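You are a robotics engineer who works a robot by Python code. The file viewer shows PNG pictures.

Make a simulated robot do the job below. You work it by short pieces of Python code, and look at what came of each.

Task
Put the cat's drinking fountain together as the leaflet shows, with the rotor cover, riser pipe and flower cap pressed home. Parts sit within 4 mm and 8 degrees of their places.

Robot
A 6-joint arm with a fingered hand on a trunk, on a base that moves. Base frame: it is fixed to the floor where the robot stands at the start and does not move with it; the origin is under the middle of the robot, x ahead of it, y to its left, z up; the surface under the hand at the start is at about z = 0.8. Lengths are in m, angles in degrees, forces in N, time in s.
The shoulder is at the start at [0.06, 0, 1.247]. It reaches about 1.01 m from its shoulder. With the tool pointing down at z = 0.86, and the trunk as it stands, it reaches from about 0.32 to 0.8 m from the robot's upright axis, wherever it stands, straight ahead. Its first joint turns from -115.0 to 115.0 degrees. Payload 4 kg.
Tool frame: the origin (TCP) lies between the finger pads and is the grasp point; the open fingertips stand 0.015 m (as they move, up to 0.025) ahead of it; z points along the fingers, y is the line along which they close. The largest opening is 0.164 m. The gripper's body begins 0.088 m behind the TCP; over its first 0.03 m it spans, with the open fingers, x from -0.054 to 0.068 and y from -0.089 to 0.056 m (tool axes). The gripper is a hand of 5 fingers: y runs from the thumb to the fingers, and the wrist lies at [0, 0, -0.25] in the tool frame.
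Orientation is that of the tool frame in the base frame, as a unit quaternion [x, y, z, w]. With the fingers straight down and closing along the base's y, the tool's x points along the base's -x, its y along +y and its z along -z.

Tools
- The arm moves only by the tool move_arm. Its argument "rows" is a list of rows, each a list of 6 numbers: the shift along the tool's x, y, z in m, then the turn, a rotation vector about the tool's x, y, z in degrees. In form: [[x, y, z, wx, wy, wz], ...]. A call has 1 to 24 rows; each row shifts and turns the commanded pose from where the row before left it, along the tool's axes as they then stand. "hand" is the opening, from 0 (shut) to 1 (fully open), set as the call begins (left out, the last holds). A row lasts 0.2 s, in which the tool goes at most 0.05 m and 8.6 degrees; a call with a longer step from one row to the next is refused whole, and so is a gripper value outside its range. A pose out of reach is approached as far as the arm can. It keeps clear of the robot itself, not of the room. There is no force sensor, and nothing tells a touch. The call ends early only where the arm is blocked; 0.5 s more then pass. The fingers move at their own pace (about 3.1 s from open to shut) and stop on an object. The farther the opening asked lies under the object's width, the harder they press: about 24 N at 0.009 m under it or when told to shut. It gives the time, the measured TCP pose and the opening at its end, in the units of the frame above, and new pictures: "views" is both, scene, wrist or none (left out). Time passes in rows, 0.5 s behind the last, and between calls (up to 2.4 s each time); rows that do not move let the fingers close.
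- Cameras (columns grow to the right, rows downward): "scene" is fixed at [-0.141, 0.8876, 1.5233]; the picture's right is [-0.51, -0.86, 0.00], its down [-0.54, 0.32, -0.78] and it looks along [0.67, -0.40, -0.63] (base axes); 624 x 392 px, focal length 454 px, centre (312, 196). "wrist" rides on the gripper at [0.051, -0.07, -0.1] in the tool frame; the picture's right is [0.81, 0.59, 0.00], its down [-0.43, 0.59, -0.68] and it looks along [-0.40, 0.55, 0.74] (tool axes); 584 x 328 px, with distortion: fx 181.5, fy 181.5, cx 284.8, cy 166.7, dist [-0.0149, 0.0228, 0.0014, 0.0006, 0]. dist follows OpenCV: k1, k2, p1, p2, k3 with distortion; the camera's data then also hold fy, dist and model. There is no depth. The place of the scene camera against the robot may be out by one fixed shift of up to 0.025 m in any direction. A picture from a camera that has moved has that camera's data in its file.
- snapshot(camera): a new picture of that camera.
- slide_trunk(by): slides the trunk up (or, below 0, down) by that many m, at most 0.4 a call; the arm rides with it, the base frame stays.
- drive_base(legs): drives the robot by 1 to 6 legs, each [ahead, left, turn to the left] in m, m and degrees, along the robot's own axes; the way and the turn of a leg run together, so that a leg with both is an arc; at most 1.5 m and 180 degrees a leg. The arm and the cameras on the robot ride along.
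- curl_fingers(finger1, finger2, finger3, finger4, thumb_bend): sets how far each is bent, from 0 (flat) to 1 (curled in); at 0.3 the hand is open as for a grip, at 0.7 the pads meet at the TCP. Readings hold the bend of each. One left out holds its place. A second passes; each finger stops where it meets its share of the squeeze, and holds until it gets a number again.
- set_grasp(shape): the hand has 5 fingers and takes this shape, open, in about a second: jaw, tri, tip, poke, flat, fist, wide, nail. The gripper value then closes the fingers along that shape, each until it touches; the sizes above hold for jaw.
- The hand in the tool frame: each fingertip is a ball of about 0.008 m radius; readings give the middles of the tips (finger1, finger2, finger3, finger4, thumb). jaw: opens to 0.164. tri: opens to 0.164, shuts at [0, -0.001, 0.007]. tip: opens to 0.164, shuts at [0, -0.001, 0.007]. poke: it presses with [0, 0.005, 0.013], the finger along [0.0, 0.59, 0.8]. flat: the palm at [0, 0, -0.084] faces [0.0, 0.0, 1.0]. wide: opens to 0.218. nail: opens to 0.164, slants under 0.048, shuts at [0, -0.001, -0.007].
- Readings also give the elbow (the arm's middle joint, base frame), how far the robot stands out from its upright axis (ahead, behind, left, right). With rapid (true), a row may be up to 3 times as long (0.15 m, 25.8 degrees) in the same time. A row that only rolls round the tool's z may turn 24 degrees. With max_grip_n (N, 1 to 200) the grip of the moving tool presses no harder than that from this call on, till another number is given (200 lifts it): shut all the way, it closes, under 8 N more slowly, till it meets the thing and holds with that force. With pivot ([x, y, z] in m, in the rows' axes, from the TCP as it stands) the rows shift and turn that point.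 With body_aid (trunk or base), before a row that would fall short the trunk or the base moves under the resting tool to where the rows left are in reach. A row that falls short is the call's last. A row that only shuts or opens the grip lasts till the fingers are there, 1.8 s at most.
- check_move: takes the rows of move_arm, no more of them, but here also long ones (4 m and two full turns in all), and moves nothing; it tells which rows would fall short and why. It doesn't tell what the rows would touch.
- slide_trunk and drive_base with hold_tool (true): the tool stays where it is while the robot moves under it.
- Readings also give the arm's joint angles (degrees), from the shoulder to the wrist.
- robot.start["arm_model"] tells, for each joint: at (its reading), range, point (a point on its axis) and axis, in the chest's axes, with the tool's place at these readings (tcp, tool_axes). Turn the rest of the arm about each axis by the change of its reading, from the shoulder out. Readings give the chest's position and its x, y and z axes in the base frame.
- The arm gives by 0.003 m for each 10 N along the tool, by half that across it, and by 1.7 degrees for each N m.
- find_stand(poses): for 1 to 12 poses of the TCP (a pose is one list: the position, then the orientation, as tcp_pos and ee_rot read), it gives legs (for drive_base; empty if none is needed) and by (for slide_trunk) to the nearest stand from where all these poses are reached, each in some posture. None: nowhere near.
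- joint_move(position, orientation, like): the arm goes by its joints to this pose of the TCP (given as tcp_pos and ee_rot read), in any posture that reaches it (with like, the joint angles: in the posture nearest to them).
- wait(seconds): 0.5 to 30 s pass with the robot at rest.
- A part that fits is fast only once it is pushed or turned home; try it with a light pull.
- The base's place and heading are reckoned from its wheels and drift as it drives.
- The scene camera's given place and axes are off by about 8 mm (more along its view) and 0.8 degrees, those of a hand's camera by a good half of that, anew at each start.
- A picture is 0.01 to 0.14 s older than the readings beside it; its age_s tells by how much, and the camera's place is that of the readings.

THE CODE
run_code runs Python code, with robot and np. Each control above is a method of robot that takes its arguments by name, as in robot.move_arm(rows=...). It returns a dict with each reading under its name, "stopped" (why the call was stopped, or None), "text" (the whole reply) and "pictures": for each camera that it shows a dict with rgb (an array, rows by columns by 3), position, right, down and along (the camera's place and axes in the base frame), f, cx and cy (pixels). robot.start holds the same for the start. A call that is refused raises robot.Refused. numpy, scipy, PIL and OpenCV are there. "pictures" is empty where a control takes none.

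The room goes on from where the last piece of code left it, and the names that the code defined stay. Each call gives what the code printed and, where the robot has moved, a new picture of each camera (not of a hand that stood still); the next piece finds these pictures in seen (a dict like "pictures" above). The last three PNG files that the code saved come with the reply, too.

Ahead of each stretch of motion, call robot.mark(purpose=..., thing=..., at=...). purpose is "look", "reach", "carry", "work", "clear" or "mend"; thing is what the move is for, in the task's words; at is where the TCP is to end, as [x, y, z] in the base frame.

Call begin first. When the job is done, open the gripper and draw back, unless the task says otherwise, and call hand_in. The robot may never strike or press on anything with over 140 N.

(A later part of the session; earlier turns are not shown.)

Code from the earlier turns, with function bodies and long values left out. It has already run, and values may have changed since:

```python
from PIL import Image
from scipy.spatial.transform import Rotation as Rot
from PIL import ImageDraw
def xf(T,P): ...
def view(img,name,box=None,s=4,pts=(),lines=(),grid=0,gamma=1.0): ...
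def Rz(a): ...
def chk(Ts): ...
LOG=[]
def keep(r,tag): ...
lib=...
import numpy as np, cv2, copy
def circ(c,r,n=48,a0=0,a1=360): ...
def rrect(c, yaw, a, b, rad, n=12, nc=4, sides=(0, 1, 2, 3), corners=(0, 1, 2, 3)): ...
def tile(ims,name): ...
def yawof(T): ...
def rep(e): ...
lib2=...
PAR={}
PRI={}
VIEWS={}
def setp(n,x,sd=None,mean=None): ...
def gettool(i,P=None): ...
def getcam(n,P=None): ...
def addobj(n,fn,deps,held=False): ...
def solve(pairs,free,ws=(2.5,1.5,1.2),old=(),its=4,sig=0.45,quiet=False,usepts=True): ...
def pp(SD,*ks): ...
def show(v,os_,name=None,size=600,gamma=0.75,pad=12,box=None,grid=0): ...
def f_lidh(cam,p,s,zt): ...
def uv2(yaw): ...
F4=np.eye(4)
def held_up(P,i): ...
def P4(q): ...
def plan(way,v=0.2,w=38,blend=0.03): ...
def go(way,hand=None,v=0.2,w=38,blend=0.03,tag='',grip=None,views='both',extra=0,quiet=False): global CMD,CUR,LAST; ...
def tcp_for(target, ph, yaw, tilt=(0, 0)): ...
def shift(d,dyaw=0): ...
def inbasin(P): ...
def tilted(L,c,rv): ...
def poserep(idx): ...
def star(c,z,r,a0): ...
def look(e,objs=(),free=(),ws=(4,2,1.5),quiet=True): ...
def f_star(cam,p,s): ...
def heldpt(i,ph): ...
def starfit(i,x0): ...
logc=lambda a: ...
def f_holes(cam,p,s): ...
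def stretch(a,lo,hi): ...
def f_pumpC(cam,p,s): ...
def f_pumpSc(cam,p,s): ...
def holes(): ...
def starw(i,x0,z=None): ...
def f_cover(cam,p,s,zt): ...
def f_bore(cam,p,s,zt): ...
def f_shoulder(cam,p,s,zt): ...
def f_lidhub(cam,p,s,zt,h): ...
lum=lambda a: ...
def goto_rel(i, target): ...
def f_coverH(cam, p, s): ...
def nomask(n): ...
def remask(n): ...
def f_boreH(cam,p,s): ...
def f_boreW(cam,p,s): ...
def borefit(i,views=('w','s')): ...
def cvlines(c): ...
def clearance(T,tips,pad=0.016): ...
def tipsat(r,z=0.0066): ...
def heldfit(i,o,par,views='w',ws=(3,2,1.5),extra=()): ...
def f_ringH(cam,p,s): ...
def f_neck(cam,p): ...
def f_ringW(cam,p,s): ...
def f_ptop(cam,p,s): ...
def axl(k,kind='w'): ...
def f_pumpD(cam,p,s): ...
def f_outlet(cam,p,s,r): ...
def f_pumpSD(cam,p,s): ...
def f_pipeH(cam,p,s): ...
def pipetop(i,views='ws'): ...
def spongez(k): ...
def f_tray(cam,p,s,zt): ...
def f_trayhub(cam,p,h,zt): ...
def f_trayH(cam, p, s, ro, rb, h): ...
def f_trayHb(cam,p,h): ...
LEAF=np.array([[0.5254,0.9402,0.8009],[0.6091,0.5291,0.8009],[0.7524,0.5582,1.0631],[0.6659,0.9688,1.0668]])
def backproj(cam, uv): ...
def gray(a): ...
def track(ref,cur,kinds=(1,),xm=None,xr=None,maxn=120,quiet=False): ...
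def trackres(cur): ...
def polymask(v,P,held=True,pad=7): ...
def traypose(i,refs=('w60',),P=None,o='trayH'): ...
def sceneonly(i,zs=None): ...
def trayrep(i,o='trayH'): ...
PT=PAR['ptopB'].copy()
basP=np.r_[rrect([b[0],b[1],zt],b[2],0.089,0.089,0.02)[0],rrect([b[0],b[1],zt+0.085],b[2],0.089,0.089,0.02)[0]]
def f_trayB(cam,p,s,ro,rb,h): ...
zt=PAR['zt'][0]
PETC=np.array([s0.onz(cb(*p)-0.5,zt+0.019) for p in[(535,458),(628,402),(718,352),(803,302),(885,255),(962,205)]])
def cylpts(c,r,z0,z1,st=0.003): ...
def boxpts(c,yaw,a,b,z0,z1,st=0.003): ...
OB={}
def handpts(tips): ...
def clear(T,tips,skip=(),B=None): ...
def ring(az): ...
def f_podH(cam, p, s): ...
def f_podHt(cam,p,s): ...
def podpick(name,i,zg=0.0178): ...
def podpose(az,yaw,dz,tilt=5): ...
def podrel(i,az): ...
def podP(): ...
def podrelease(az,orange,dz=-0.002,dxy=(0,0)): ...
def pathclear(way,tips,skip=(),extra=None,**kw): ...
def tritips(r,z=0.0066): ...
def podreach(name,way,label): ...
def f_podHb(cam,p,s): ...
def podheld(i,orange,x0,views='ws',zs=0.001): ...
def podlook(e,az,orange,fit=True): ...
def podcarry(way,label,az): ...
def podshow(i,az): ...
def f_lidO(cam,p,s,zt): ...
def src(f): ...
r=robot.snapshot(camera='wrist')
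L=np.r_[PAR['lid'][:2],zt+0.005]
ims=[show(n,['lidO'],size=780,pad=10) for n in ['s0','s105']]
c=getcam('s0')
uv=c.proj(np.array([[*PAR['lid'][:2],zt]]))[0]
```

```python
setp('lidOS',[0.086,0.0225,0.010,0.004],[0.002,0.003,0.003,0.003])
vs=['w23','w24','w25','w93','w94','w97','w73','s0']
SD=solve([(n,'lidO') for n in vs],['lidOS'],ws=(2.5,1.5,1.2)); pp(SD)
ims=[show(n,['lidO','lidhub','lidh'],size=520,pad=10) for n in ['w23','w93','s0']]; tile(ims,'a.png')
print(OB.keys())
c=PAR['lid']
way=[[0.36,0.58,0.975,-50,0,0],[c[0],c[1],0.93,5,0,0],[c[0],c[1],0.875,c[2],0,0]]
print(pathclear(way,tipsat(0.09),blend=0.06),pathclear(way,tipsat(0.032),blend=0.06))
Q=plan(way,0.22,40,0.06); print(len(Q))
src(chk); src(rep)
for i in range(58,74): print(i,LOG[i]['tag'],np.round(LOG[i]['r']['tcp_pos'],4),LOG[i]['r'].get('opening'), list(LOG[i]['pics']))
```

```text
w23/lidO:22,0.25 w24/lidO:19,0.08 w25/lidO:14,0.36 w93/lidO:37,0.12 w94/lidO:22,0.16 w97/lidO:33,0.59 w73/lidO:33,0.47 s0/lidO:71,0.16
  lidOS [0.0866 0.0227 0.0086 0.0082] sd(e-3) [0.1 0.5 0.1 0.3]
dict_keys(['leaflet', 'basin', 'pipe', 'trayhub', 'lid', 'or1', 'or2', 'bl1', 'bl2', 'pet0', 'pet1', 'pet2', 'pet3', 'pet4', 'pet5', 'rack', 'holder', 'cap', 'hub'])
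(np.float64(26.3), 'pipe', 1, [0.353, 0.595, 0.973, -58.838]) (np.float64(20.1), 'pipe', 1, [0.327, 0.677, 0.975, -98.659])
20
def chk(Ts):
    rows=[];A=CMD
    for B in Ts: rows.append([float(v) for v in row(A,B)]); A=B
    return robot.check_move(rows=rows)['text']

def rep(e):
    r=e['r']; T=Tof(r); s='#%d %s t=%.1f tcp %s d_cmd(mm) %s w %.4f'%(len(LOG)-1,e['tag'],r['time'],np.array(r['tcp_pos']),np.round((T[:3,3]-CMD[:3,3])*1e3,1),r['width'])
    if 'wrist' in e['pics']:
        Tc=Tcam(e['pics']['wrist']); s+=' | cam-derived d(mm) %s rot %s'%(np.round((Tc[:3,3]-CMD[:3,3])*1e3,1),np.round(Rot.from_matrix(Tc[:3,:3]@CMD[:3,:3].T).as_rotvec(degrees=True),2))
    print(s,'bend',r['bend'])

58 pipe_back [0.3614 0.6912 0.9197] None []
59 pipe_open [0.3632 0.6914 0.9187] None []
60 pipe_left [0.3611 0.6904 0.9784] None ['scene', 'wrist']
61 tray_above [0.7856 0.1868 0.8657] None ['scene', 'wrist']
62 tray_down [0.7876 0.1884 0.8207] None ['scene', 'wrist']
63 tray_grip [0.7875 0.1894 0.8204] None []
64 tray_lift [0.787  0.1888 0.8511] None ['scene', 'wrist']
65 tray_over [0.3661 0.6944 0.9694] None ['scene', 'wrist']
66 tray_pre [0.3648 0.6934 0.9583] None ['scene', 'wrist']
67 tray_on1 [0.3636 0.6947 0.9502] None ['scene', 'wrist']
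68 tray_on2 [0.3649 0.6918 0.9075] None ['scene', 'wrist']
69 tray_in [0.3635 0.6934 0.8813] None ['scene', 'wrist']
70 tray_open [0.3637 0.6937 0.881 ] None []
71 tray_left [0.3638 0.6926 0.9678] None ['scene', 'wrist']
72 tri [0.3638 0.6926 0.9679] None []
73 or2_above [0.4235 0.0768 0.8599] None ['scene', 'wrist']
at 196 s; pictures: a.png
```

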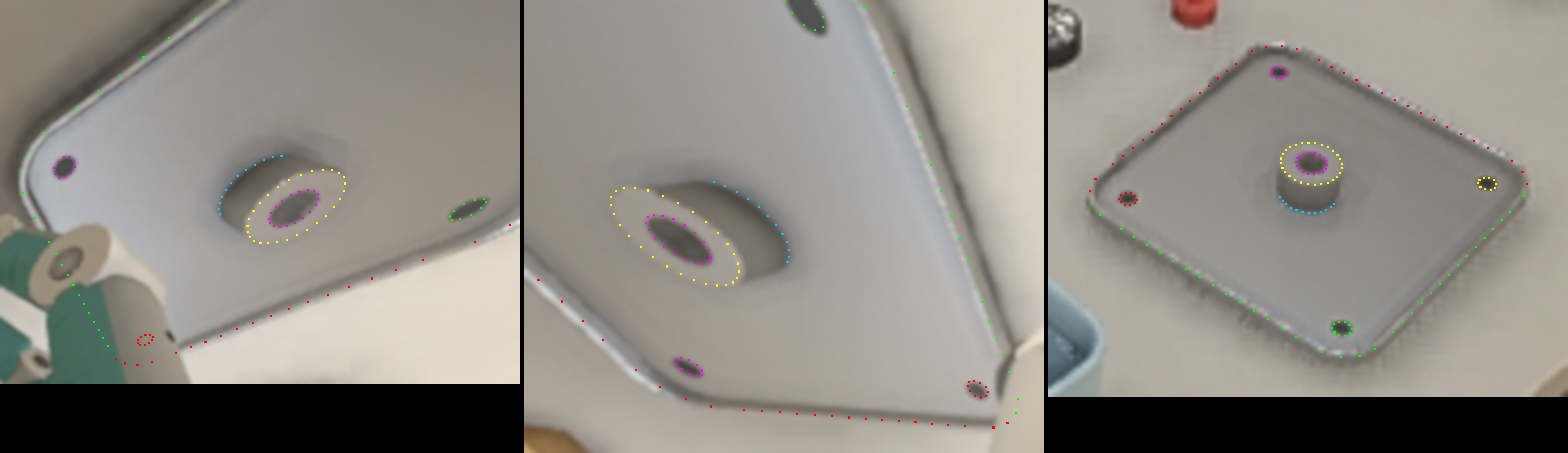

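```python
c=PAR['lid']
way=[[0.36,0.58,0.977,-55,0,0],[c[0],c[1],0.93,0,0,0],[c[0],c[1],0.865,c[2],0,0]]
Q=plan(way,0.22,40,0.06); t=chk([P4(q) for q in Q]); print(t)
assert 'short' not in t.lower() or 'no row' in t.lower() or 'none' in t.lower()
robot.mark(purpose='reach',thing='grey lid',at=[c[0],c[1],zt+0.024])
r=robot.set_grasp(shape='jaw'); keep(r,'jaw'); print(np.array(r['fingertips']))
e=go(way,v=0.22,w=40,blend=0.06,hand=0.29,tag='lid_above',extra=1)
i=look(e,['lidh','lidhub','lidO']); n='w%d'%i
tile([show(n,['lidO','lidhub','lidh'],size=800,box=(0,0,584,328)),show('s%d'%i,['lidO','lidhub','lidh'],size=600,pad=40)],'a.png')
```

```text
every row is in reach
fingertips at the last pose, as now bent (base frame): [[0.289, 0.346, 0.873], [0.356, 0.434, 0.858], [0.396, 0.447, 0.858], [0.503, 0.411, 0.875], [0.395, 0.378, 0.857]]
[[ 0.0852 -0.028   0.0057]
 [ 0.052   0.0719  0.0066]
 [-0.0522  0.0722  0.0067]
 [-0.0857 -0.0278  0.0059]
 [ 0.0002 -0.0891  0.0067]]
#107 lid_above t=201.2 tcp [0.3847 0.4145 0.8643] d_cmd(mm) [-0.1  1.  -0.7] w 0.0467 | cam-derived d(mm) [1.2 2.6 0.6] rot [ 0.2  -0.06 -0.31] bend [0.58, 0.58, 0.58, 0.59, 0.59]
w107/lidh:8,0.23 w107/lidhub:41,0.32 w107/lidO:31,0.22
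 tool [0.3857 0.4143 0.864 ] minus cmd [ 0.9  0.8 -1. ] rot [ 0.26 -0.19 -0.27]
at 201 s; pictures: scene, wrist, a.png
```

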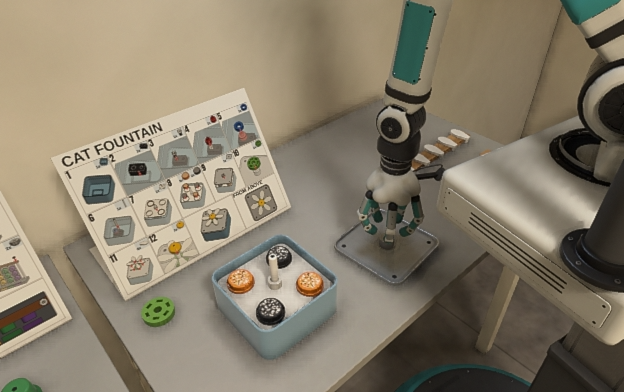

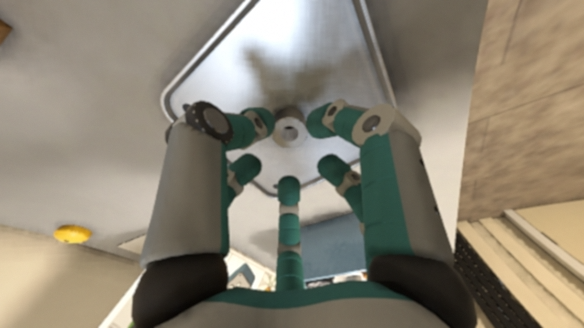

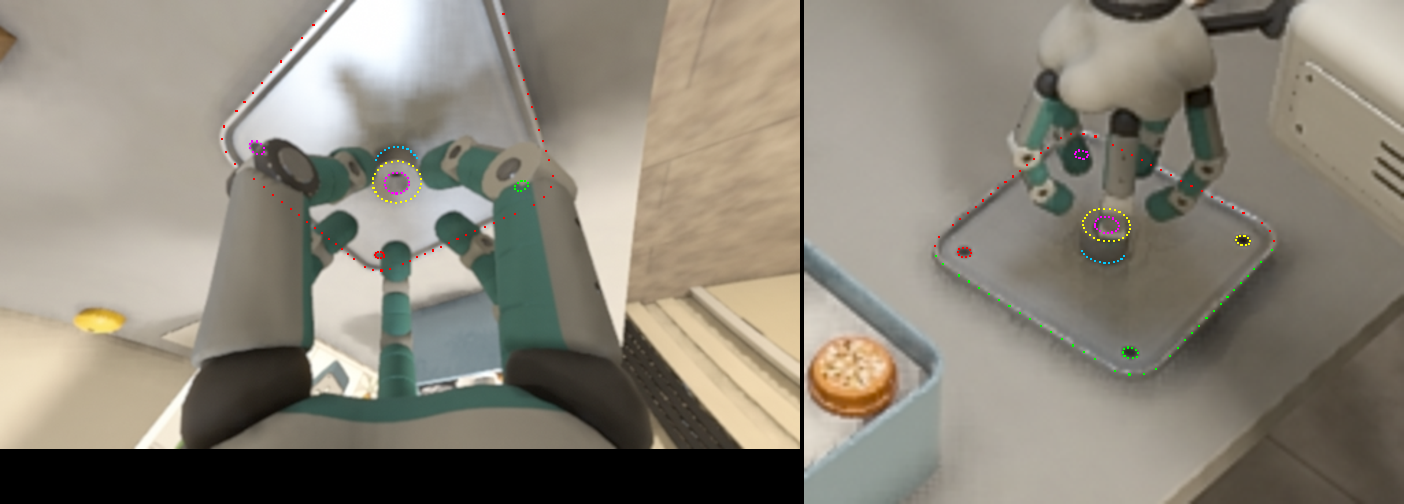

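```python
c=PAR['lid']; d=goto_rel(i,[c[0],c[1],zt+0.0242]); print(d)
e=go([shift(d*[1,1,0.4],0.25),shift(d,0.25)],v=0.07,blend=0.004,tag='lid_down',views='none')
e=go([],hand=0,grip=18,tag='lid_grip',extra=2,views='none'); e['contact']=True; z0=e['r']['tcp_pos'][2]; print(np.array(e['r']['fingertips']))
robot.mark(purpose='carry',thing='grey lid',at=[PT[0],PT[1],0.905])
e=go([shift([0,0.004,0.035])],v=0.08,tag='lid_lift',extra=1); print(np.array(e['r']['fingertips']))
i=look(e)
def f_lidH(cam,p,s,so,h):
    # p: middle of the underside, yaw, tilt
    q=[p[0],p[1],p[3]]; Z=[p[2]]
    L=f_lidO(cam,q,so,Z)+[m+(np.ones(len(m[0]),bool),) for m in f_lidh(cam,q,s,Z)+f_lidhub(cam,q,s,Z,h)]
    return tilted(L,p[:3],p[4:6])
setp('lidH',[0,0,zt-z0,0,0,0],[0.002,0.002,0.001,2,2,2]); addobj('lidH',f_lidH,['lidH','lidS','lidOS','lidHubS'],held_up)
SD=solve([('w%d'%i,'lidH'),('s%d'%i,'lidH')],['lidH'],ws=(4,2.5,1.5)); pp(SD)
tile([show('w%d'%i,['lidH'],size=800,box=(0,0,584,328)),show('s%d'%i,['lidH'],size=600,pad=30)],'a.png')
```

```text
[-0.0009 -0.0008 -0.0386]
#108 lid_down t=202.4 tcp [0.385  0.412  0.8259] d_cmd(mm) [ 1.1 -0.7 -0.5] w 0.0467 bend [0.58, 0.58, 0.58, 0.59, 0.59]
#109 lid_grip t=204.2 tcp [0.3849 0.412  0.8257] d_cmd(mm) [ 1.  -0.7 -0.7] w 0.0237 bend [0.64, 0.64, 0.63, 0.64, 0.65]
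[[ 0.0193 -0.0065  0.0061]
 [ 0.0134  0.0178  0.007 ]
 [-0.0131  0.0174  0.0061]
 [-0.0203 -0.0056  0.0078]
 [ 0.     -0.0181  0.0063]]
#110 lid_lift t=205.4 tcp [0.3846 0.4148 0.8615] d_cmd(mm) [ 0.7 -1.9  0.1] w 0.0242 | cam-derived d(mm) [-0.1 -2.3  0.4] rot [ 0.04  0.11 -0.03] bend [0.65, 0.64, 0.64, 0.64, 0.65]
[[ 0.0193 -0.0065  0.0061]
 [ 0.013   0.0162  0.0054]
 [-0.0131  0.0174  0.0061]
 [-0.0193 -0.0052  0.0074]
 [ 0.     -0.0181  0.0063]]
w110/lidH:63,0.18 s110/lidH:84,0.28
  lidH [ 0.0011  0.0017 -0.025  -0.072  -0.578   1.1672] sd(e-3) [  0.1   0.1   0.1  92.6 114.6 142.3]
at 205 s; pictures: scene, wrist, a.png
```

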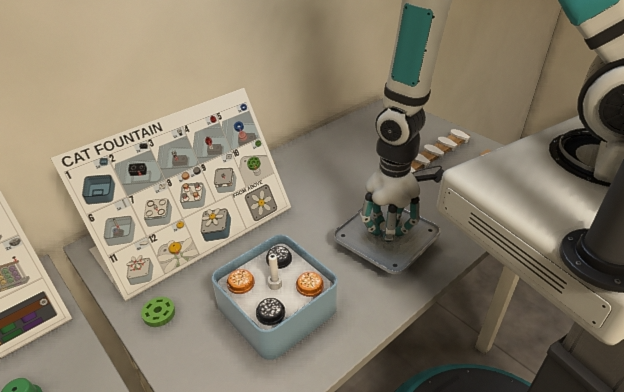

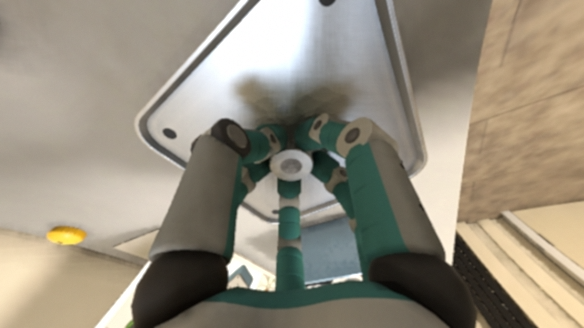

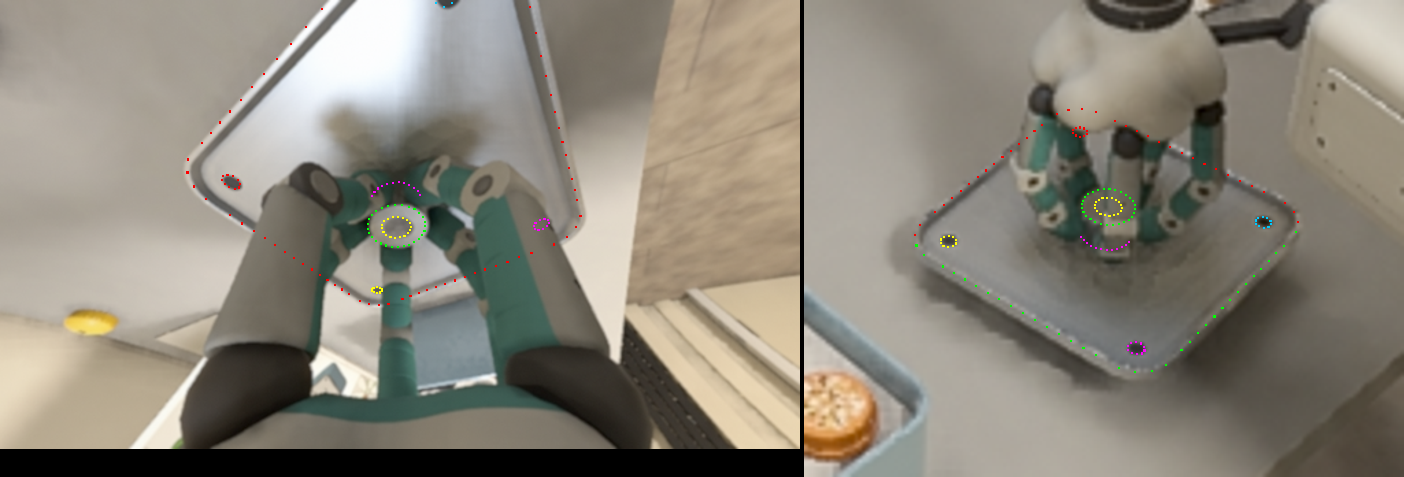

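```python
def heldtarget(o,target,wyaw):
    p=PAR[o]; yaw=wyaw-p[3]; tl=-(Rz(yaw)@[p[4],p[5],0])[:2]
    return tcp_for(target,p[:3],yaw,tuple(tl))
q=heldtarget('lidH',PT+[0,0,0.008],PAR['basin'][2]-90); print(q)
lidP=np.concatenate([rrect([0,0,z],0,0.0866,0.0866,0.0227,n=12,nc=4)[0] for z in (0,0.0086)])+PAR['lidH'][:3]
g=np.stack(np.meshgrid(np.linspace(-0.08,0.08,25),np.linspace(-0.08,0.08,25)),-1).reshape(-1,2); g=np.c_[g,np.zeros(len(g))]+PAR['lidH'][:3]
ex=np.array([[*xf(F4,p),0.0,7] for p in np.r_[lidP,g]])
way=[[0.381,0.47,0.965,15,q[4],q[5]],[0.374,0.56,0.99,13,q[4],q[5]],[q[0],q[1]-0.005,0.988,*q[3:]],q]
tp=np.array(LAST['fingertips'])
print(pathclear(way,tp,skip=['lid'],extra=ex,blend=0.03), pathclear(way[:-1],tp,skip=['lid'],extra=ex,blend=0.03))
print(chk([P4(x) for x in plan(way,0.16,38,0.03)]))
e=go(way,v=0.16,blend=0.03,tag='lid_over',extra=1)
i=look(e); n='w%d'%i
def lidpose(i,refs=('w60',)):
    n='w%d'%i; xm=polymask(n,lidP)|polymask(n,basP,False); o='lidH'
    for it in range(2):
        for r_ in refs: track(r_,n,(1,3),xm,polymask(r_,basP,False),quiet=it==0)
        PRI[o]=(PAR[o].copy(),np.array([0.002,0.002,0.0005,2,2,2]))
        SD=solve([(n,o),('s%d'%i,o)],['p%d'%i,o],ws=(2.5,1.5),quiet=it==0)
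    trackres(n); pp(SD); poserep([i])
    T=gettool(i)@F4; p=PAR[o]; Rr=T[:3,:3]@Rot.from_rotvec([p[4],p[5],0],degrees=True).as_matrix()@Rz(p[3]); c=xf(T,p[:3])
    print(' underside minus pipe top',((c-PT)*1e3).round(1),'in basin',inbasin(c).round(1),'yaw-basin',round(np.degrees(np.arctan2(Rr[1,0],Rr[0,0]))+90-PAR['basin'][2],2),'tilt',np.degrees(Rr[:2,2]).round(2))
    return c
addobj('lidW',f_lidH,['lidW','lidS','lidOS','lidHubS'])
def lidscene(i):
    T=gettool(i)@F4; c=xf(T,PAR['lidH'][:3]); setp('lidW',[*c,yawof(gettool(i))+PAR['lidH'][3],0,0],[0.003,0.003,1e-8,2,0.3,0.3])
    SD=solve([('s%d'%i,'lidW')],['lidW'],ws=(2,1.5,1.5)); print(i,((PAR['lidW'][:3]-PT)*1e3).round(1),PAR['lidW'][3:].round(2))
c=lidpose(i); lidscene(i)
tile([show('w%d'%i,['lidH','ptopB'],size=800,box=(0,0,584,328)),show('s%d'%i,['lidH','ptopB'],size=600,pad=30)],'a.png')
```

```text
[ 0.3616  0.6902  0.9727 11.2444  0.7945 -1.0321]
(np.float64(7.9), 'pipe', 7, [0.362, 0.69, 0.973, 11.244]) (np.float64(23.3), 'pipe', 7, [0.362, 0.685, 0.988, 11.244])
every row is in reach
fingertips at the last pose, as now bent (base frame): [[0.345, 0.68, 0.966], [0.346, 0.704, 0.966], [0.372, 0.71, 0.967], [0.382, 0.687, 0.966], [0.366, 0.672, 0.966]]
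#111 lid_over t=208.4 tcp [0.3629 0.6895 0.9718] d_cmd(mm) [ 1.3 -0.7 -0.9] w 0.0242 | cam-derived d(mm) [1.4 0.2 0.4] rot [-0.05 -0.06 -0.12] bend [0.65, 0.64, 0.64, 0.64, 0.65]
 track w60 w111 [ 0 61  0  8] flow [-0.   -0.02]
w111/lidH:61,0.29 s111/lidH:82,0.15
 res w60 [0.04 0.04]
  p111 [ 0.001  -0.0002  0.0017 -0.0032  0.0003  0.0006] sd(e-3) [0.2 0.2 0.3 0.6 0.8 0.5]
  lidH [ 0.0012  0.0018 -0.0249  0.1051 -0.7788  1.0806] sd(e-3) [  0.1   0.1   0.1  94.4 122.1 136.4]
111 [-1.4 -0.8 -2.3] [ 0.18  0.05 -0.03] | [-1.3  0.1 -0.9] [ 0.14 -0.09 -0.04] | [ 0.  -0.6 -1.8] [ 0.13 -0.01 -0.15]
 underside minus pipe top [ 0.1 -0.5  6.2] in basin [[ -0.6   0.5 144.7]] yaw-basin 0.03 tilt [-0.14  0.05]
s111/lidW:85,0.10
111 [-0.1 -0.9  6.2] [11.25 -0.08  0.03]
at 208 s; pictures: scene, wrist, a.png
```

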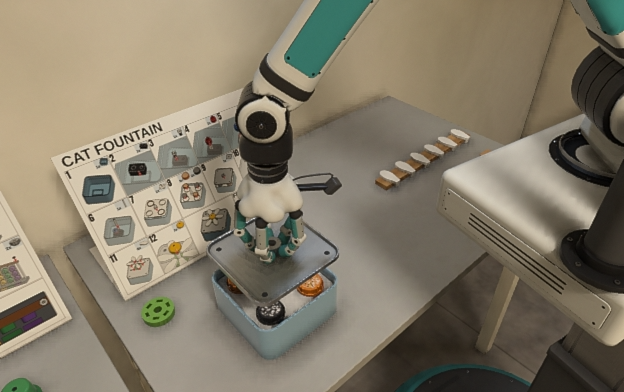

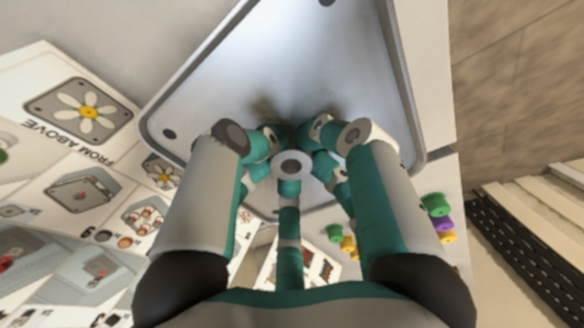

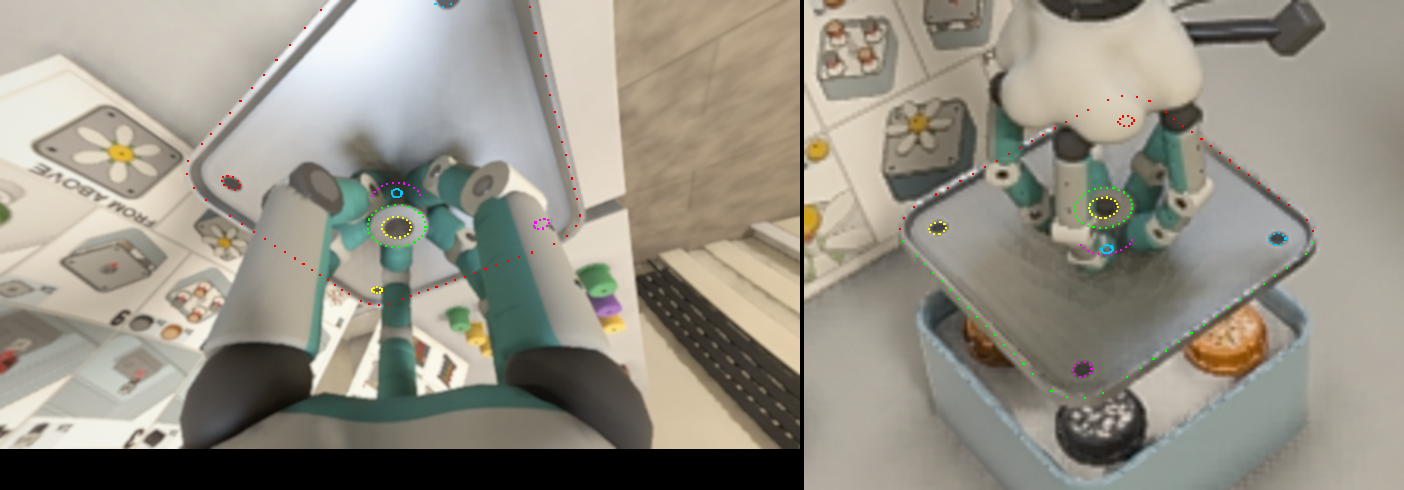

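```python
e=go([shift([0,0.0007,-0.003]),shift([0,0.0007,-0.013])],v=0.025,blend=0.001,tag='lid_on1',extra=1); e['contact']=True
i=look(e); c=lidpose(i); lidscene(i); print(np.array(e['r']['fingertips']))
tile([show('w%d'%i,['lidH','ptopB'],size=800,box=(150,60,450,260)),show('s%d'%i,['lidH','ptopB','basinO'],size=600,pad=10)],'a.png')
```

```text
#112 lid_on1 t=209.7 tcp [0.3626 0.6905 0.9591] d_cmd(mm) [ 1.  -0.4 -0.6] w 0.0242 | cam-derived d(mm) [0.8 0.4 0.2] rot [ 0.06  0.02 -0.23] bend [0.65, 0.64, 0.63, 0.64, 0.65]
 track w60 w112 [ 0 61  0  8] flow [ 0.   -0.02]
w112/lidH:64,0.24 s112/lidH:83,0.16
 res w60 [0.06 0.03]
  p112 [ 0.0003 -0.0002  0.0005 -0.0015 -0.0012 -0.0014] sd(e-3) [0.2 0.2 0.3 0.6 0.8 0.5]
  lidH [ 0.0013  0.0019 -0.0249 -0.4121 -0.8242  1.1196] sd(e-3) [  0.1   0.1   0.1  89.4 128.  139. ]
112 [-0.4 -0.7 -0.8] [ 0.09 -0.05  0.08] | [-0.7  0.1  0. ] [ 0.16 -0.11 -0.04] | [ 0.3 -0.3 -0.6] [ 0.15 -0.04 -0.15]
 underside minus pipe top [ 0.5  0.7 -5.5] in basin [[  0.4  -0.2 133. ]] yaw-basin -0.49 tilt [-0.13  0.08]
s112/lidW:87,0.17
112 [ 0.3  0.2 -5.5] [10.73 -0.11  0.06]
[[ 0.0193 -0.0065  0.0061]
 [ 0.0121  0.0174  0.0071]
 [-0.0131  0.0174  0.0061]
 [-0.0193 -0.0052  0.0074]
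 [-0.0004 -0.0166  0.0063]]
at 210 s; pictures: scene, wrist, a.png
```

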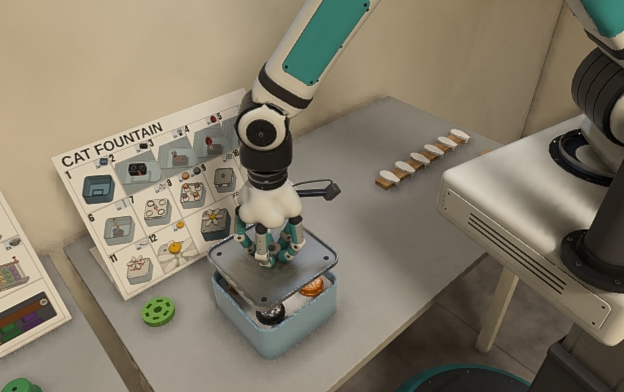

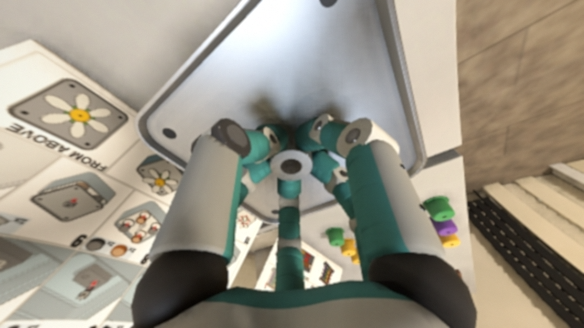

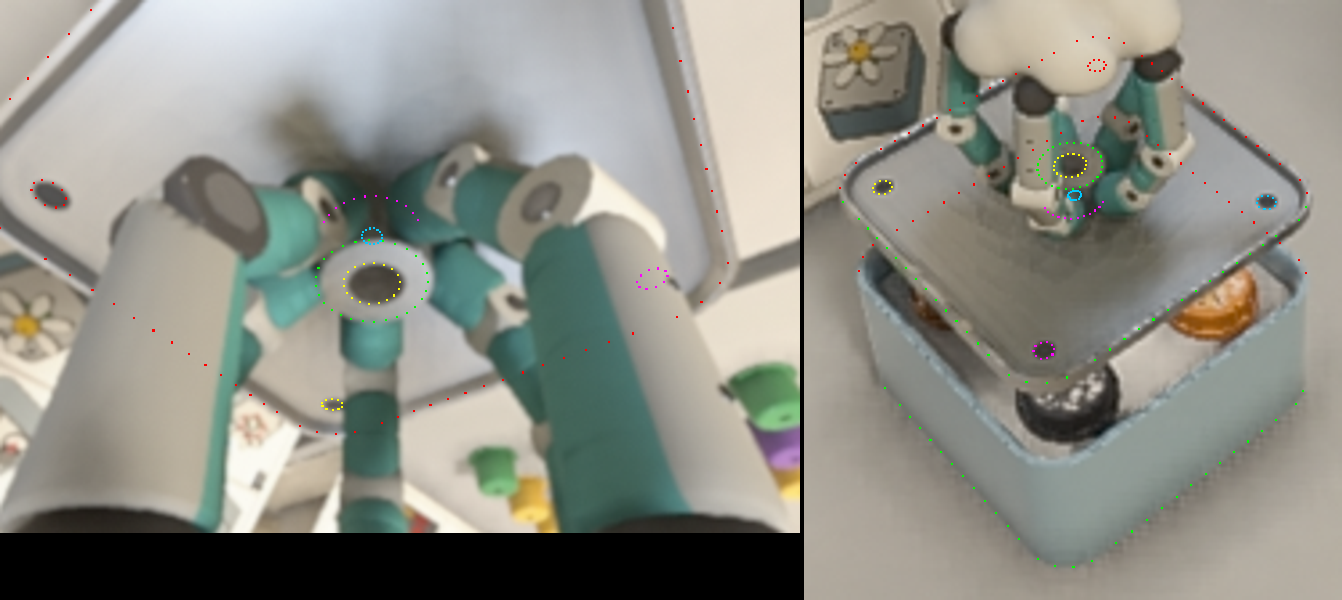

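```python
dz=zt+0.0875-c[2]
e=go([shift([-0.0002,-0.0002,dz],0.5)],v=0.05,tag='lid_on2',extra=1); e['contact']=True
i=look(e); c=lidpose(i,('w60','w71')); lidscene(i); print(np.array(e['r']['fingertips']))
tile([show('w%d'%i,['lidH','ptopB'],size=800,box=(100,0,450,260)),show('s%d'%i,['lidH','ptopB','basinO'],size=600,pad=10)],'a.png')
```

```text
#113 lid_on2 t=211.5 tcp [0.3624 0.6904 0.9143] d_cmd(mm) [ 1.  -0.3  0.1] w 0.0241 | cam-derived d(mm) [1.2 0.3 0.9] rot [-0.1   0.06 -0.16] bend [0.65, 0.64, 0.63, 0.64, 0.65]
 track w60 w113 [ 0 39  0  5] flow [-0.12  0.07]
 track w71 w113 [ 0 47  0  5] flow [ 0.12 -0.04]
w113/lidH:63,0.31 s113/lidH:79,0.21
 res w60 [0.14 0.07]
 res w71 [0.13 0.07]
  p113 [ 0.0008 -0.0004  0.0011 -0.0032 -0.0018 -0.0001] sd(e-3) [0.2 0.2 0.2 0.5 0.8 0.5]
  lidH [ 0.0013  0.0019 -0.025  -0.2834 -0.8305  1.0346] sd(e-3) [  0.1   0.1   0.1  91.  140.  149.3]
113 [-1.1 -0.8 -1.6] [ 0.2  -0.07  0.01] | [-0.9 -0.2 -0.9] [ 0.13 -0.31  0.12] | [ 0.1 -0.6 -0.8] [ 0.1  -0.   -0.15]
 underside minus pipe top [  0.    0.2 -51.3] in basin [[ 0.   0.4 87.2]] yaw-basin 0.14 tilt [-0.19  0.13]
s113/lidW:85,0.23
113 [ -0.1  -0.7 -51.3] [11.27  0.09  0.05]
[[ 0.0193 -0.0065  0.0061]
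 [ 0.0121  0.0174  0.0071]
 [-0.0131  0.0174  0.0061]
 [-0.0193 -0.0052  0.0074]
 [-0.0004 -0.0166  0.0063]]
at 212 s; pictures: scene, wrist, a.png
```

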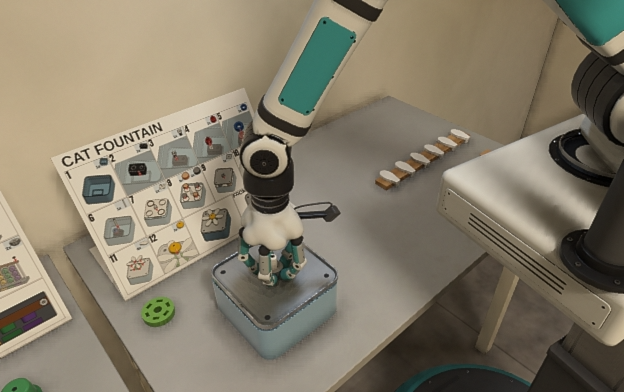

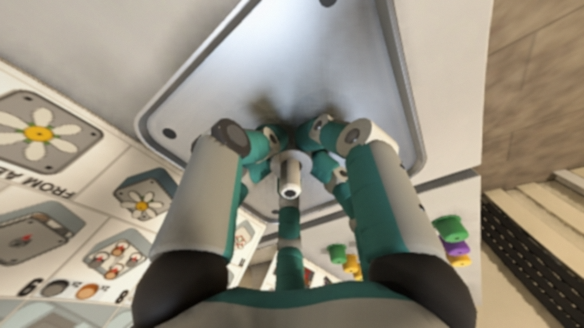

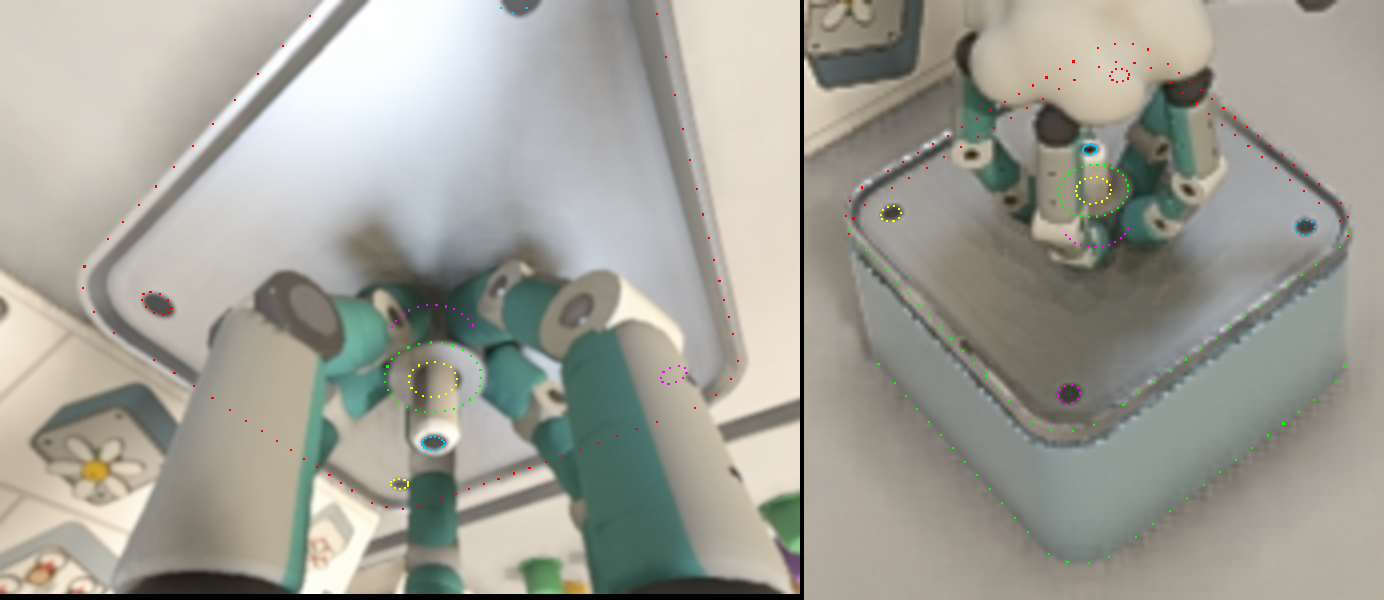

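```python
e=go([shift([0,0.0002,-0.0078])],v=0.02,tag='lid_set',extra=1); e['contact']=True
i=look(e); c=lidpose(i,('w60','w71')); lidscene(i); print(np.array(e['r']['fingertips']))
tile([show('w%d'%i,['lidH','ptopB'],size=800,box=(100,0,450,260)),show('s%d'%i,['lidH','ptopB','basinO'],size=600,pad=10)],'a.png')
```

```text
#114 lid_set t=212.4 tcp [0.3615 0.6908 0.9056] d_cmd(mm) [ 0.1 -0.1 -0.8] w 0.0241 | cam-derived d(mm) [0.  0.9 1.3] rot [-0.02  0.1  -0.29] bend [0.65, 0.64, 0.63, 0.64, 0.65]
 track w60 w114 [ 0 41  0  6] flow [-0.11  0.05]
 track w71 w114 [ 0 43  0  6] flow [ 0.14 -0.08]
w114/lidH:62,0.35 s114/lidH:83,0.17
 res w60 [0.15 0.1 ]
 res w71 [0.14 0.11]
  p114 [ 0.0002 -0.0005  0.0008 -0.0029 -0.0029 -0.0023] sd(e-3) [0.2 0.1 0.2 0.4 0.8 0.5]
  lidH [ 0.0013  0.0019 -0.0248 -0.3288 -0.2514  1.3548] sd(e-3) [  0.1   0.1   0.1  92.8 130.  150.1]
114 [-0.  -1.1 -1.9] [ 0.19 -0.13  0.13] | [-0.1 -0.1  0.1] [ 0.2  -0.34  0.11] | [-0.  -0.2 -0.7] [ 0.17 -0.03 -0.16]
 underside minus pipe top [ -0.    0.8 -58.8] in basin [[ 0.6  0.3 79.7]] yaw-basin 0.09 tilt [ 0.21 -0.45]
s114/lidW:85,0.16
114 [ -0.2   0.3 -58.8] [11.17  0.08  0.19]
[[ 0.0193 -0.0065  0.0061]
 [ 0.0118  0.0173  0.0061]
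 [-0.0131  0.0174  0.0061]
 [-0.0208 -0.0061  0.0073]
 [ 0.0011 -0.0179  0.0056]]
at 212 s; pictures: scene, wrist, a.png
```

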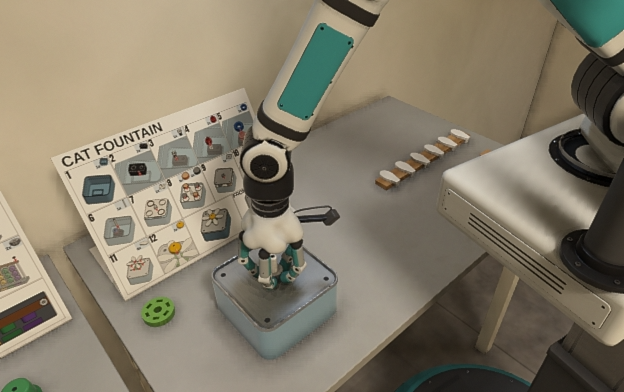

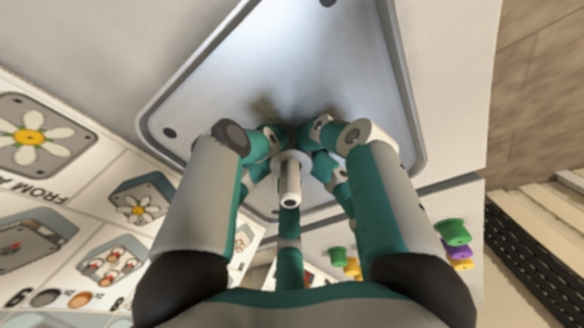

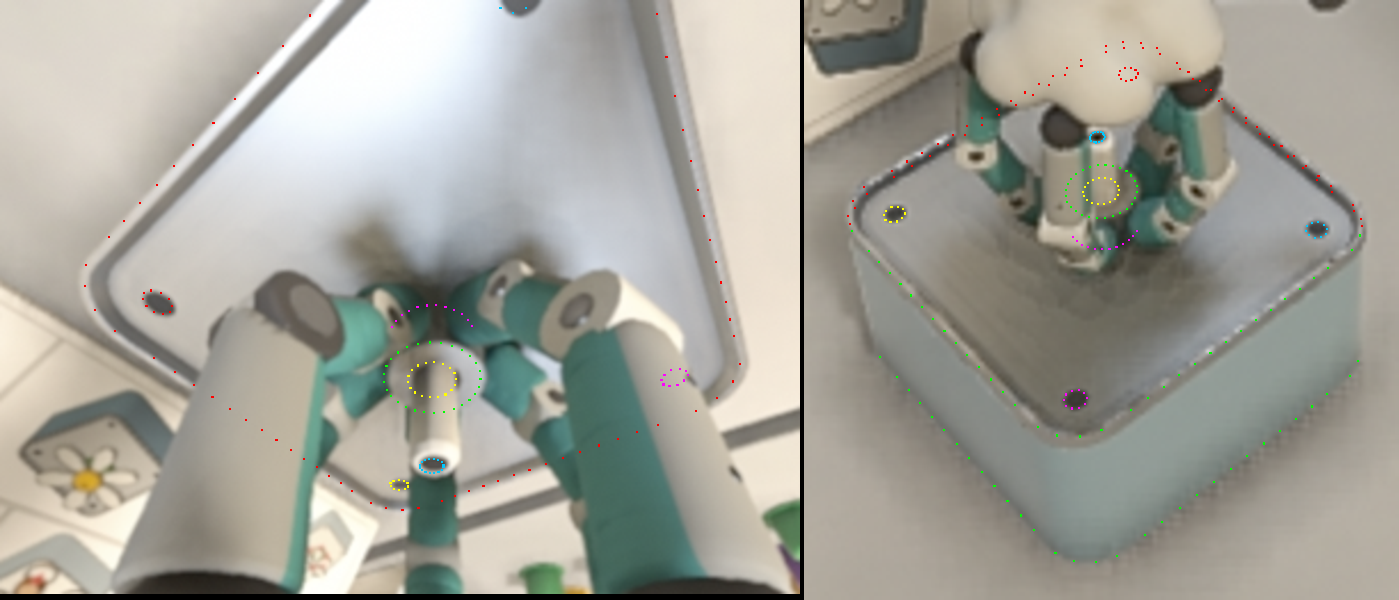

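```python
e=go([shift([0,-0.0002,-0.0025])],v=0.015,tag='lid_set2',extra=1); e['contact']=True
i=look(e); c=lidpose(i,('w60','w71')); lidscene(i); print(np.array(e['r']['fingertips']))
a=np.asarray(getcam('s114').rgb,float); b=np.asarray(getcam('s%d'%i).rgb,float)
tile([view(a.astype(np.uint8),None,(205,240,345,365),5),view(b.astype(np.uint8),None,(205,240,345,365),5)],'a.png')
```

```text
#115 lid_set2 t=212.9 tcp [0.3616 0.691  0.9052] d_cmd(mm) [0.2 0.3 1.3] w 0.0241 | cam-derived d(mm) [0.2 1.3 3.3] rot [ 0.02  0.08 -0.28] bend [0.65, 0.64, 0.64, 0.64, 0.65]
 track w60 w115 [ 0 41  0  7] flow [-0.07  0.06]
 track w71 w115 [ 0 44  0  5] flow [ 0.15 -0.07]
w115/lidH:64,0.36 s115/lidH:86,0.17
 res w60 [0.16 0.09]
 res w71 [0.15 0.11]
  p115 [ 0.     -0.0003  0.0001 -0.0025 -0.0027 -0.002 ] sd(e-3) [0.2 0.1 0.2 0.4 0.8 0.5]
  lidH [ 0.0013  0.0019 -0.0247 -0.2266 -0.1949  1.4396] sd(e-3) [  0.1   0.1   0.1  94.7 132.3 148. ]
115 [-0.1 -1.1 -1.9] [ 0.17 -0.12  0.11] | [-0.1 -0.   0.2] [ 0.21 -0.35  0.1 ] | [0.2 0.2 1.5] [ 0.19 -0.04 -0.17]
 underside minus pipe top [  0.1   1.  -59.1] in basin [[ 0.8  0.2 79.4]] yaw-basin 0.19 tilt [ 0.29 -0.5 ]
s115/lidW:86,0.16
115 [  0.1   0.4 -59.1] [11.29  0.11  0.2 ]
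[[ 0.0193 -0.0065  0.0061]
 [ 0.0118  0.0173  0.0061]
 [-0.0131  0.0174  0.0061]
 [-0.0208 -0.0061  0.0073]
 [ 0.0011 -0.0179  0.0056]]
at 213 s; pictures: scene, wrist, a.png
```

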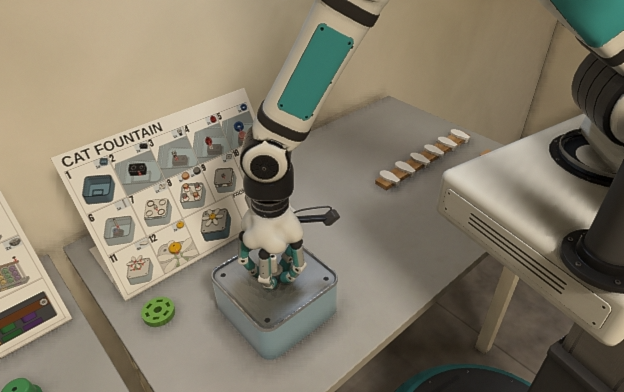

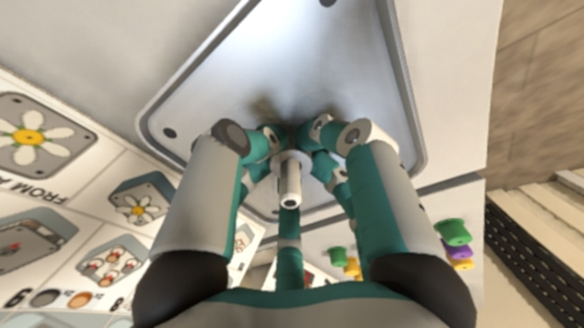

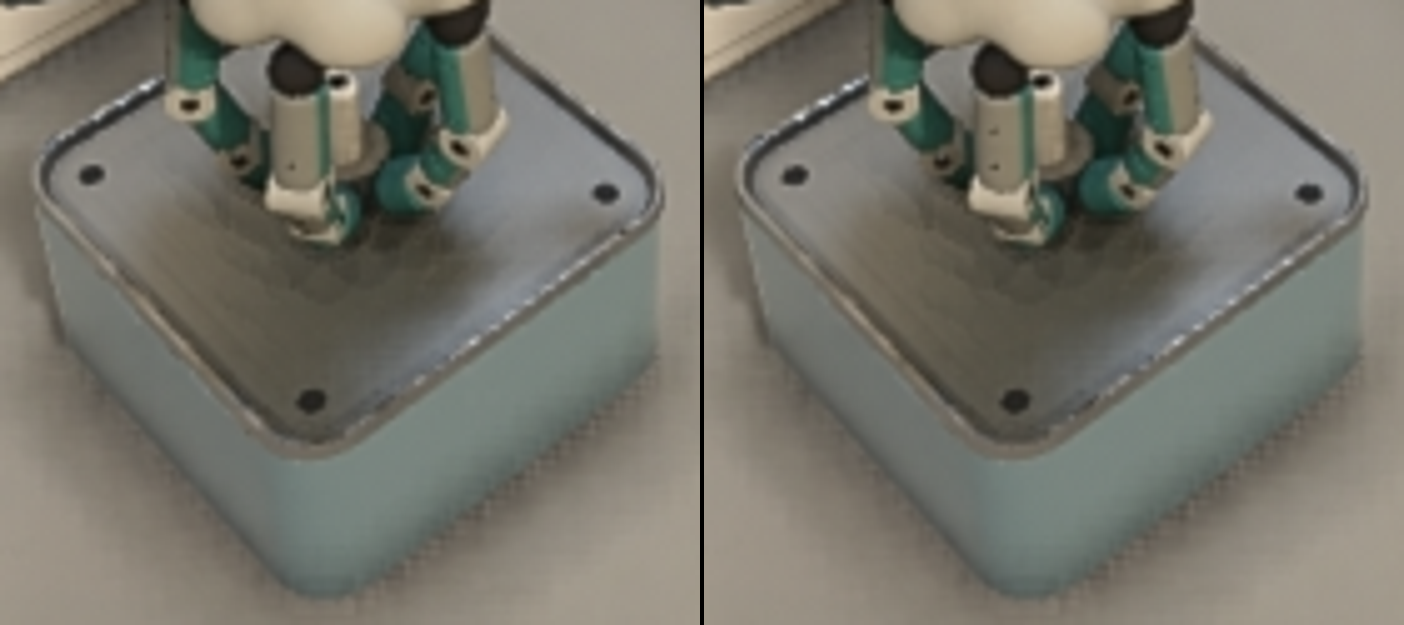

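```python
def visible(P,lim=0.5):
    out=[]
    for n,V in VIEWS.items():
        if V['kind']!='wrist': continue
        c=getcam(n); d=(P.mean(0)-c.pos)
        if d@c.R[:,2]<0.02: continue
        U=np.round(np.clip(c.proj(P),-1e4,1e4)).astype(int); ok=(U[:,0]>=0)&(U[:,0]<584)&(U[:,1]>=0)&(U[:,1]<328)
        m=c.mask if c.mask is not None else V['mask0']
        vis=(~m[U[ok,1],U[ok,0]]).sum()/len(U)
        if vis>lim: out.append((n,round(np.linalg.norm(d),3),round(vis,2),int(np.sqrt(cv2.contourArea(cv2.convexHull(U.astype(np.int32)))))))
    return sorted(out,key=lambda t:-t[3])
def rectify(n,c,z,half,px=0.0002,yaw=0,gamma=0.8,hy=None):
    cam=getcam(n); hy=hy or half; gx=np.arange(-half,half,px)+px/2; gy=np.arange(-hy,hy,px)+px/2; X,Y=np.meshgrid(gx,-gy); u,v=uv2(yaw)
    P=np.r_[c[:2],z]+X.reshape(-1,1)*u+Y.reshape(-1,1)*v; uv=cam.proj(P).astype(np.float32)
    im=cv2.remap(np.asarray(cam.rgb,np.float32),uv[:,0].reshape(X.shape),uv[:,1].reshape(X.shape),cv2.INTER_CUBIC)
    im=Image.fromarray((np.clip(im/255,0,1)**gamma*255).astype(np.uint8)); ImageDraw.Draw(im).text((3,3),n,fill=(255,0,0)); return im
H=circ((*PAR['hub'],zt+0.012),0.0295,24)[0]; vs=visible(H,0.7); print(vs)
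ims=[rectify(n,PAR['hub'],zt+0.012,0.038,0.0002) for n in [v[0] for v in vs[:3]]+['s0']]; tile(ims,'a.png')
print(visible(np.c_[np.array(PETC)[:,:2],np.full(6,zt+0.019)],0.3))
```

```text
[('w6', np.float64(0.317), np.float64(1.0), 47), ('w21', np.float64(0.273), np.float64(1.0), 45), ('w19', np.float64(0.275), np.float64(1.0), 44), ('w18', np.float64(0.281), np.float64(1.0), 43), ('w12', np.float64(0.324), np.float64(1.0), 40), ('w13', np.float64(0.416), np.float64(0.92), 35), ('w17', np.float64(0.299), np.float64(1.0), 34), ('w22', np.float64(0.33), np.float64(0.92), 30)]
[('w5', np.float64(0.178), np.float64(0.33), 1540), ('w76', np.float64(0.235), np.float64(0.5), 306), ('w3', np.float64(0.199), np.float64(0.33), 252), ('w73', np.float64(0.242), np.float64(0.33), 214), ('w2', np.float64(0.264), np.float64(0.5), 50), ('w90', np.float64(0.225), np.float64(0.33), 13), ('w51', np.float64(0.319), np.float64(0.5), 11), ('w49', np.float64(0.338), np.float64(0.5), 10), ('w48', np.float64(0.365), np.float64(0.33), 9), ('w52', np.float64(0.339), np.float64(0.5), 9), ('w0', np.float64(0.419), np.float64(1.0), 8), ('w1', np.float64(0.418), np.float64(1.0), 8), ('w98', np.float64(0.431), np.float64(0.83), 7), ('w105', np.float64(0.803), np.float64(0.33), 3)]
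at 213 s; pictures: a.png
```

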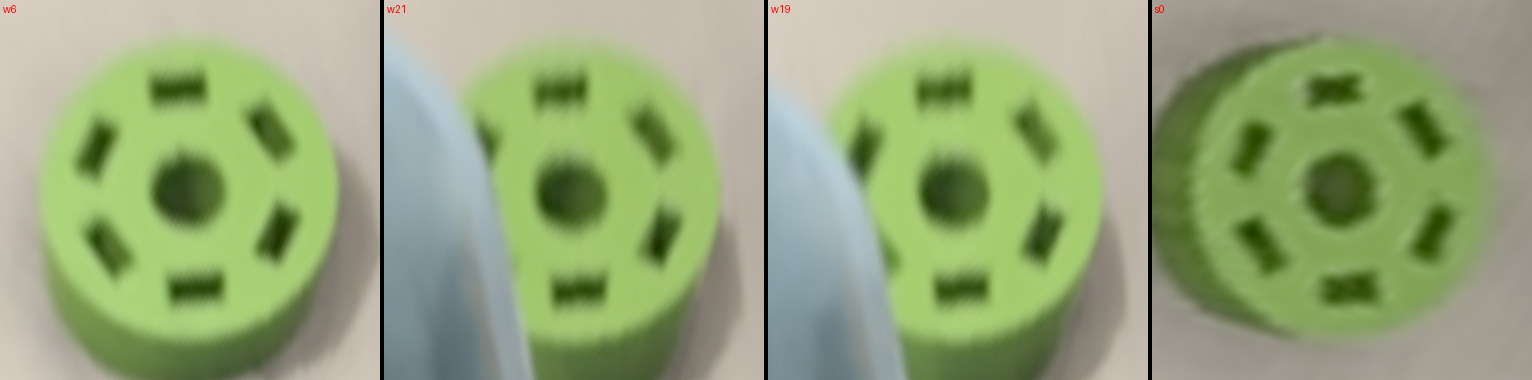

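```python
def leafrect(n,x0,x1,y0,y1,px=0.0003,gamma=1.0):
    cam=getcam(n); ex=LEAF[1]-LEAF[0]; ey=(LEAF[3]-LEAF[0]+LEAF[2]-LEAF[1])/2; Lx=np.linalg.norm(ex); Ly=np.linalg.norm(ey)
    X,Y=np.meshgrid(np.arange(x0,x1,px/Lx),np.arange(y1,y0,-px/Ly)); P=LEAF[0]+X.reshape(-1,1)*ex+Y.reshape(-1,1)*ey; uv=cam.proj(P).astype(np.float32)
    im=cv2.remap(np.asarray(cam.rgb,np.float32),uv[:,0].reshape(X.shape),uv[:,1].reshape(X.shape),cv2.INTER_CUBIC)
    im=Image.fromarray((np.clip(im/255,0,1)**gamma*255).astype(np.uint8)); ImageDraw.Draw(im).text((3,3),n,fill=(255,0,0)); return im
def leafpts(x0,x1,y0,y1):
    ex=LEAF[1]-LEAF[0]; ey=(LEAF[3]-LEAF[0]+LEAF[2]-LEAF[1])/2; X,Y=np.meshgrid(np.linspace(x0,x1,6),np.linspace(y0,y1,6)); return LEAF[0]+X.reshape(-1,1)*ex+Y.reshape(-1,1)*ey
leafrect('s0',0,1,0,1,0.0003).save('a.png')
cells={'1':(0.02,0.21,0.58,0.86),'2':(0.21,0.4,0.58,0.86),'10':(0.78,0.98,0.3,0.58),'11':(0.02,0.21,0.02,0.3),'12':(0.21,0.4,0.02,0.3),'F':(0.42,0.7,0.02,0.3),'A':(0.7,0.98,0.02,0.3)}
ims=[]
for k,b in cells.items():
    vs=visible(leafpts(*b),0.8); print(k,vs[:5]); 
    ims.append(leafrect(vs[0][0] if vs else 's0',*b,0.0002))
tile(ims[:4],'b.png'); tile(ims[4:],'c.png')
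```

```text
1 []
2 []
10 [('w0', np.float64(0.64), np.float64(1.0), 21), ('w1', np.float64(0.639), np.float64(1.0), 21)]
11 []
12 [('w86', np.float64(0.31), np.float64(0.83), 66), ('w93', np.float64(0.413), np.float64(0.83), 44), ('w97', np.float64(0.452), np.float64(1.0), 35)]
F [('w86', np.float64(0.252), np.float64(0.83), 171), ('w85', np.float64(0.262), np.float64(0.92), 138), ('w32', np.float64(0.306), np.float64(0.81), 120), ('w33', np.float64(0.306), np.float64(0.81), 120), ('w28', np.float64(0.308), np.float64(0.89), 116)]
A [('w67', np.float64(0.355), np.float64(0.83), 123), ('w53', np.float64(0.356), np.float64(0.83), 122), ('w66', np.float64(0.36), np.float64(0.83), 115), ('w112', np.float64(0.362), np.float64(0.86), 113), ('w71', np.float64(0.365), np.float64(0.89), 112)]
at 213 s; pictures: a.png, b.png, c.png
```

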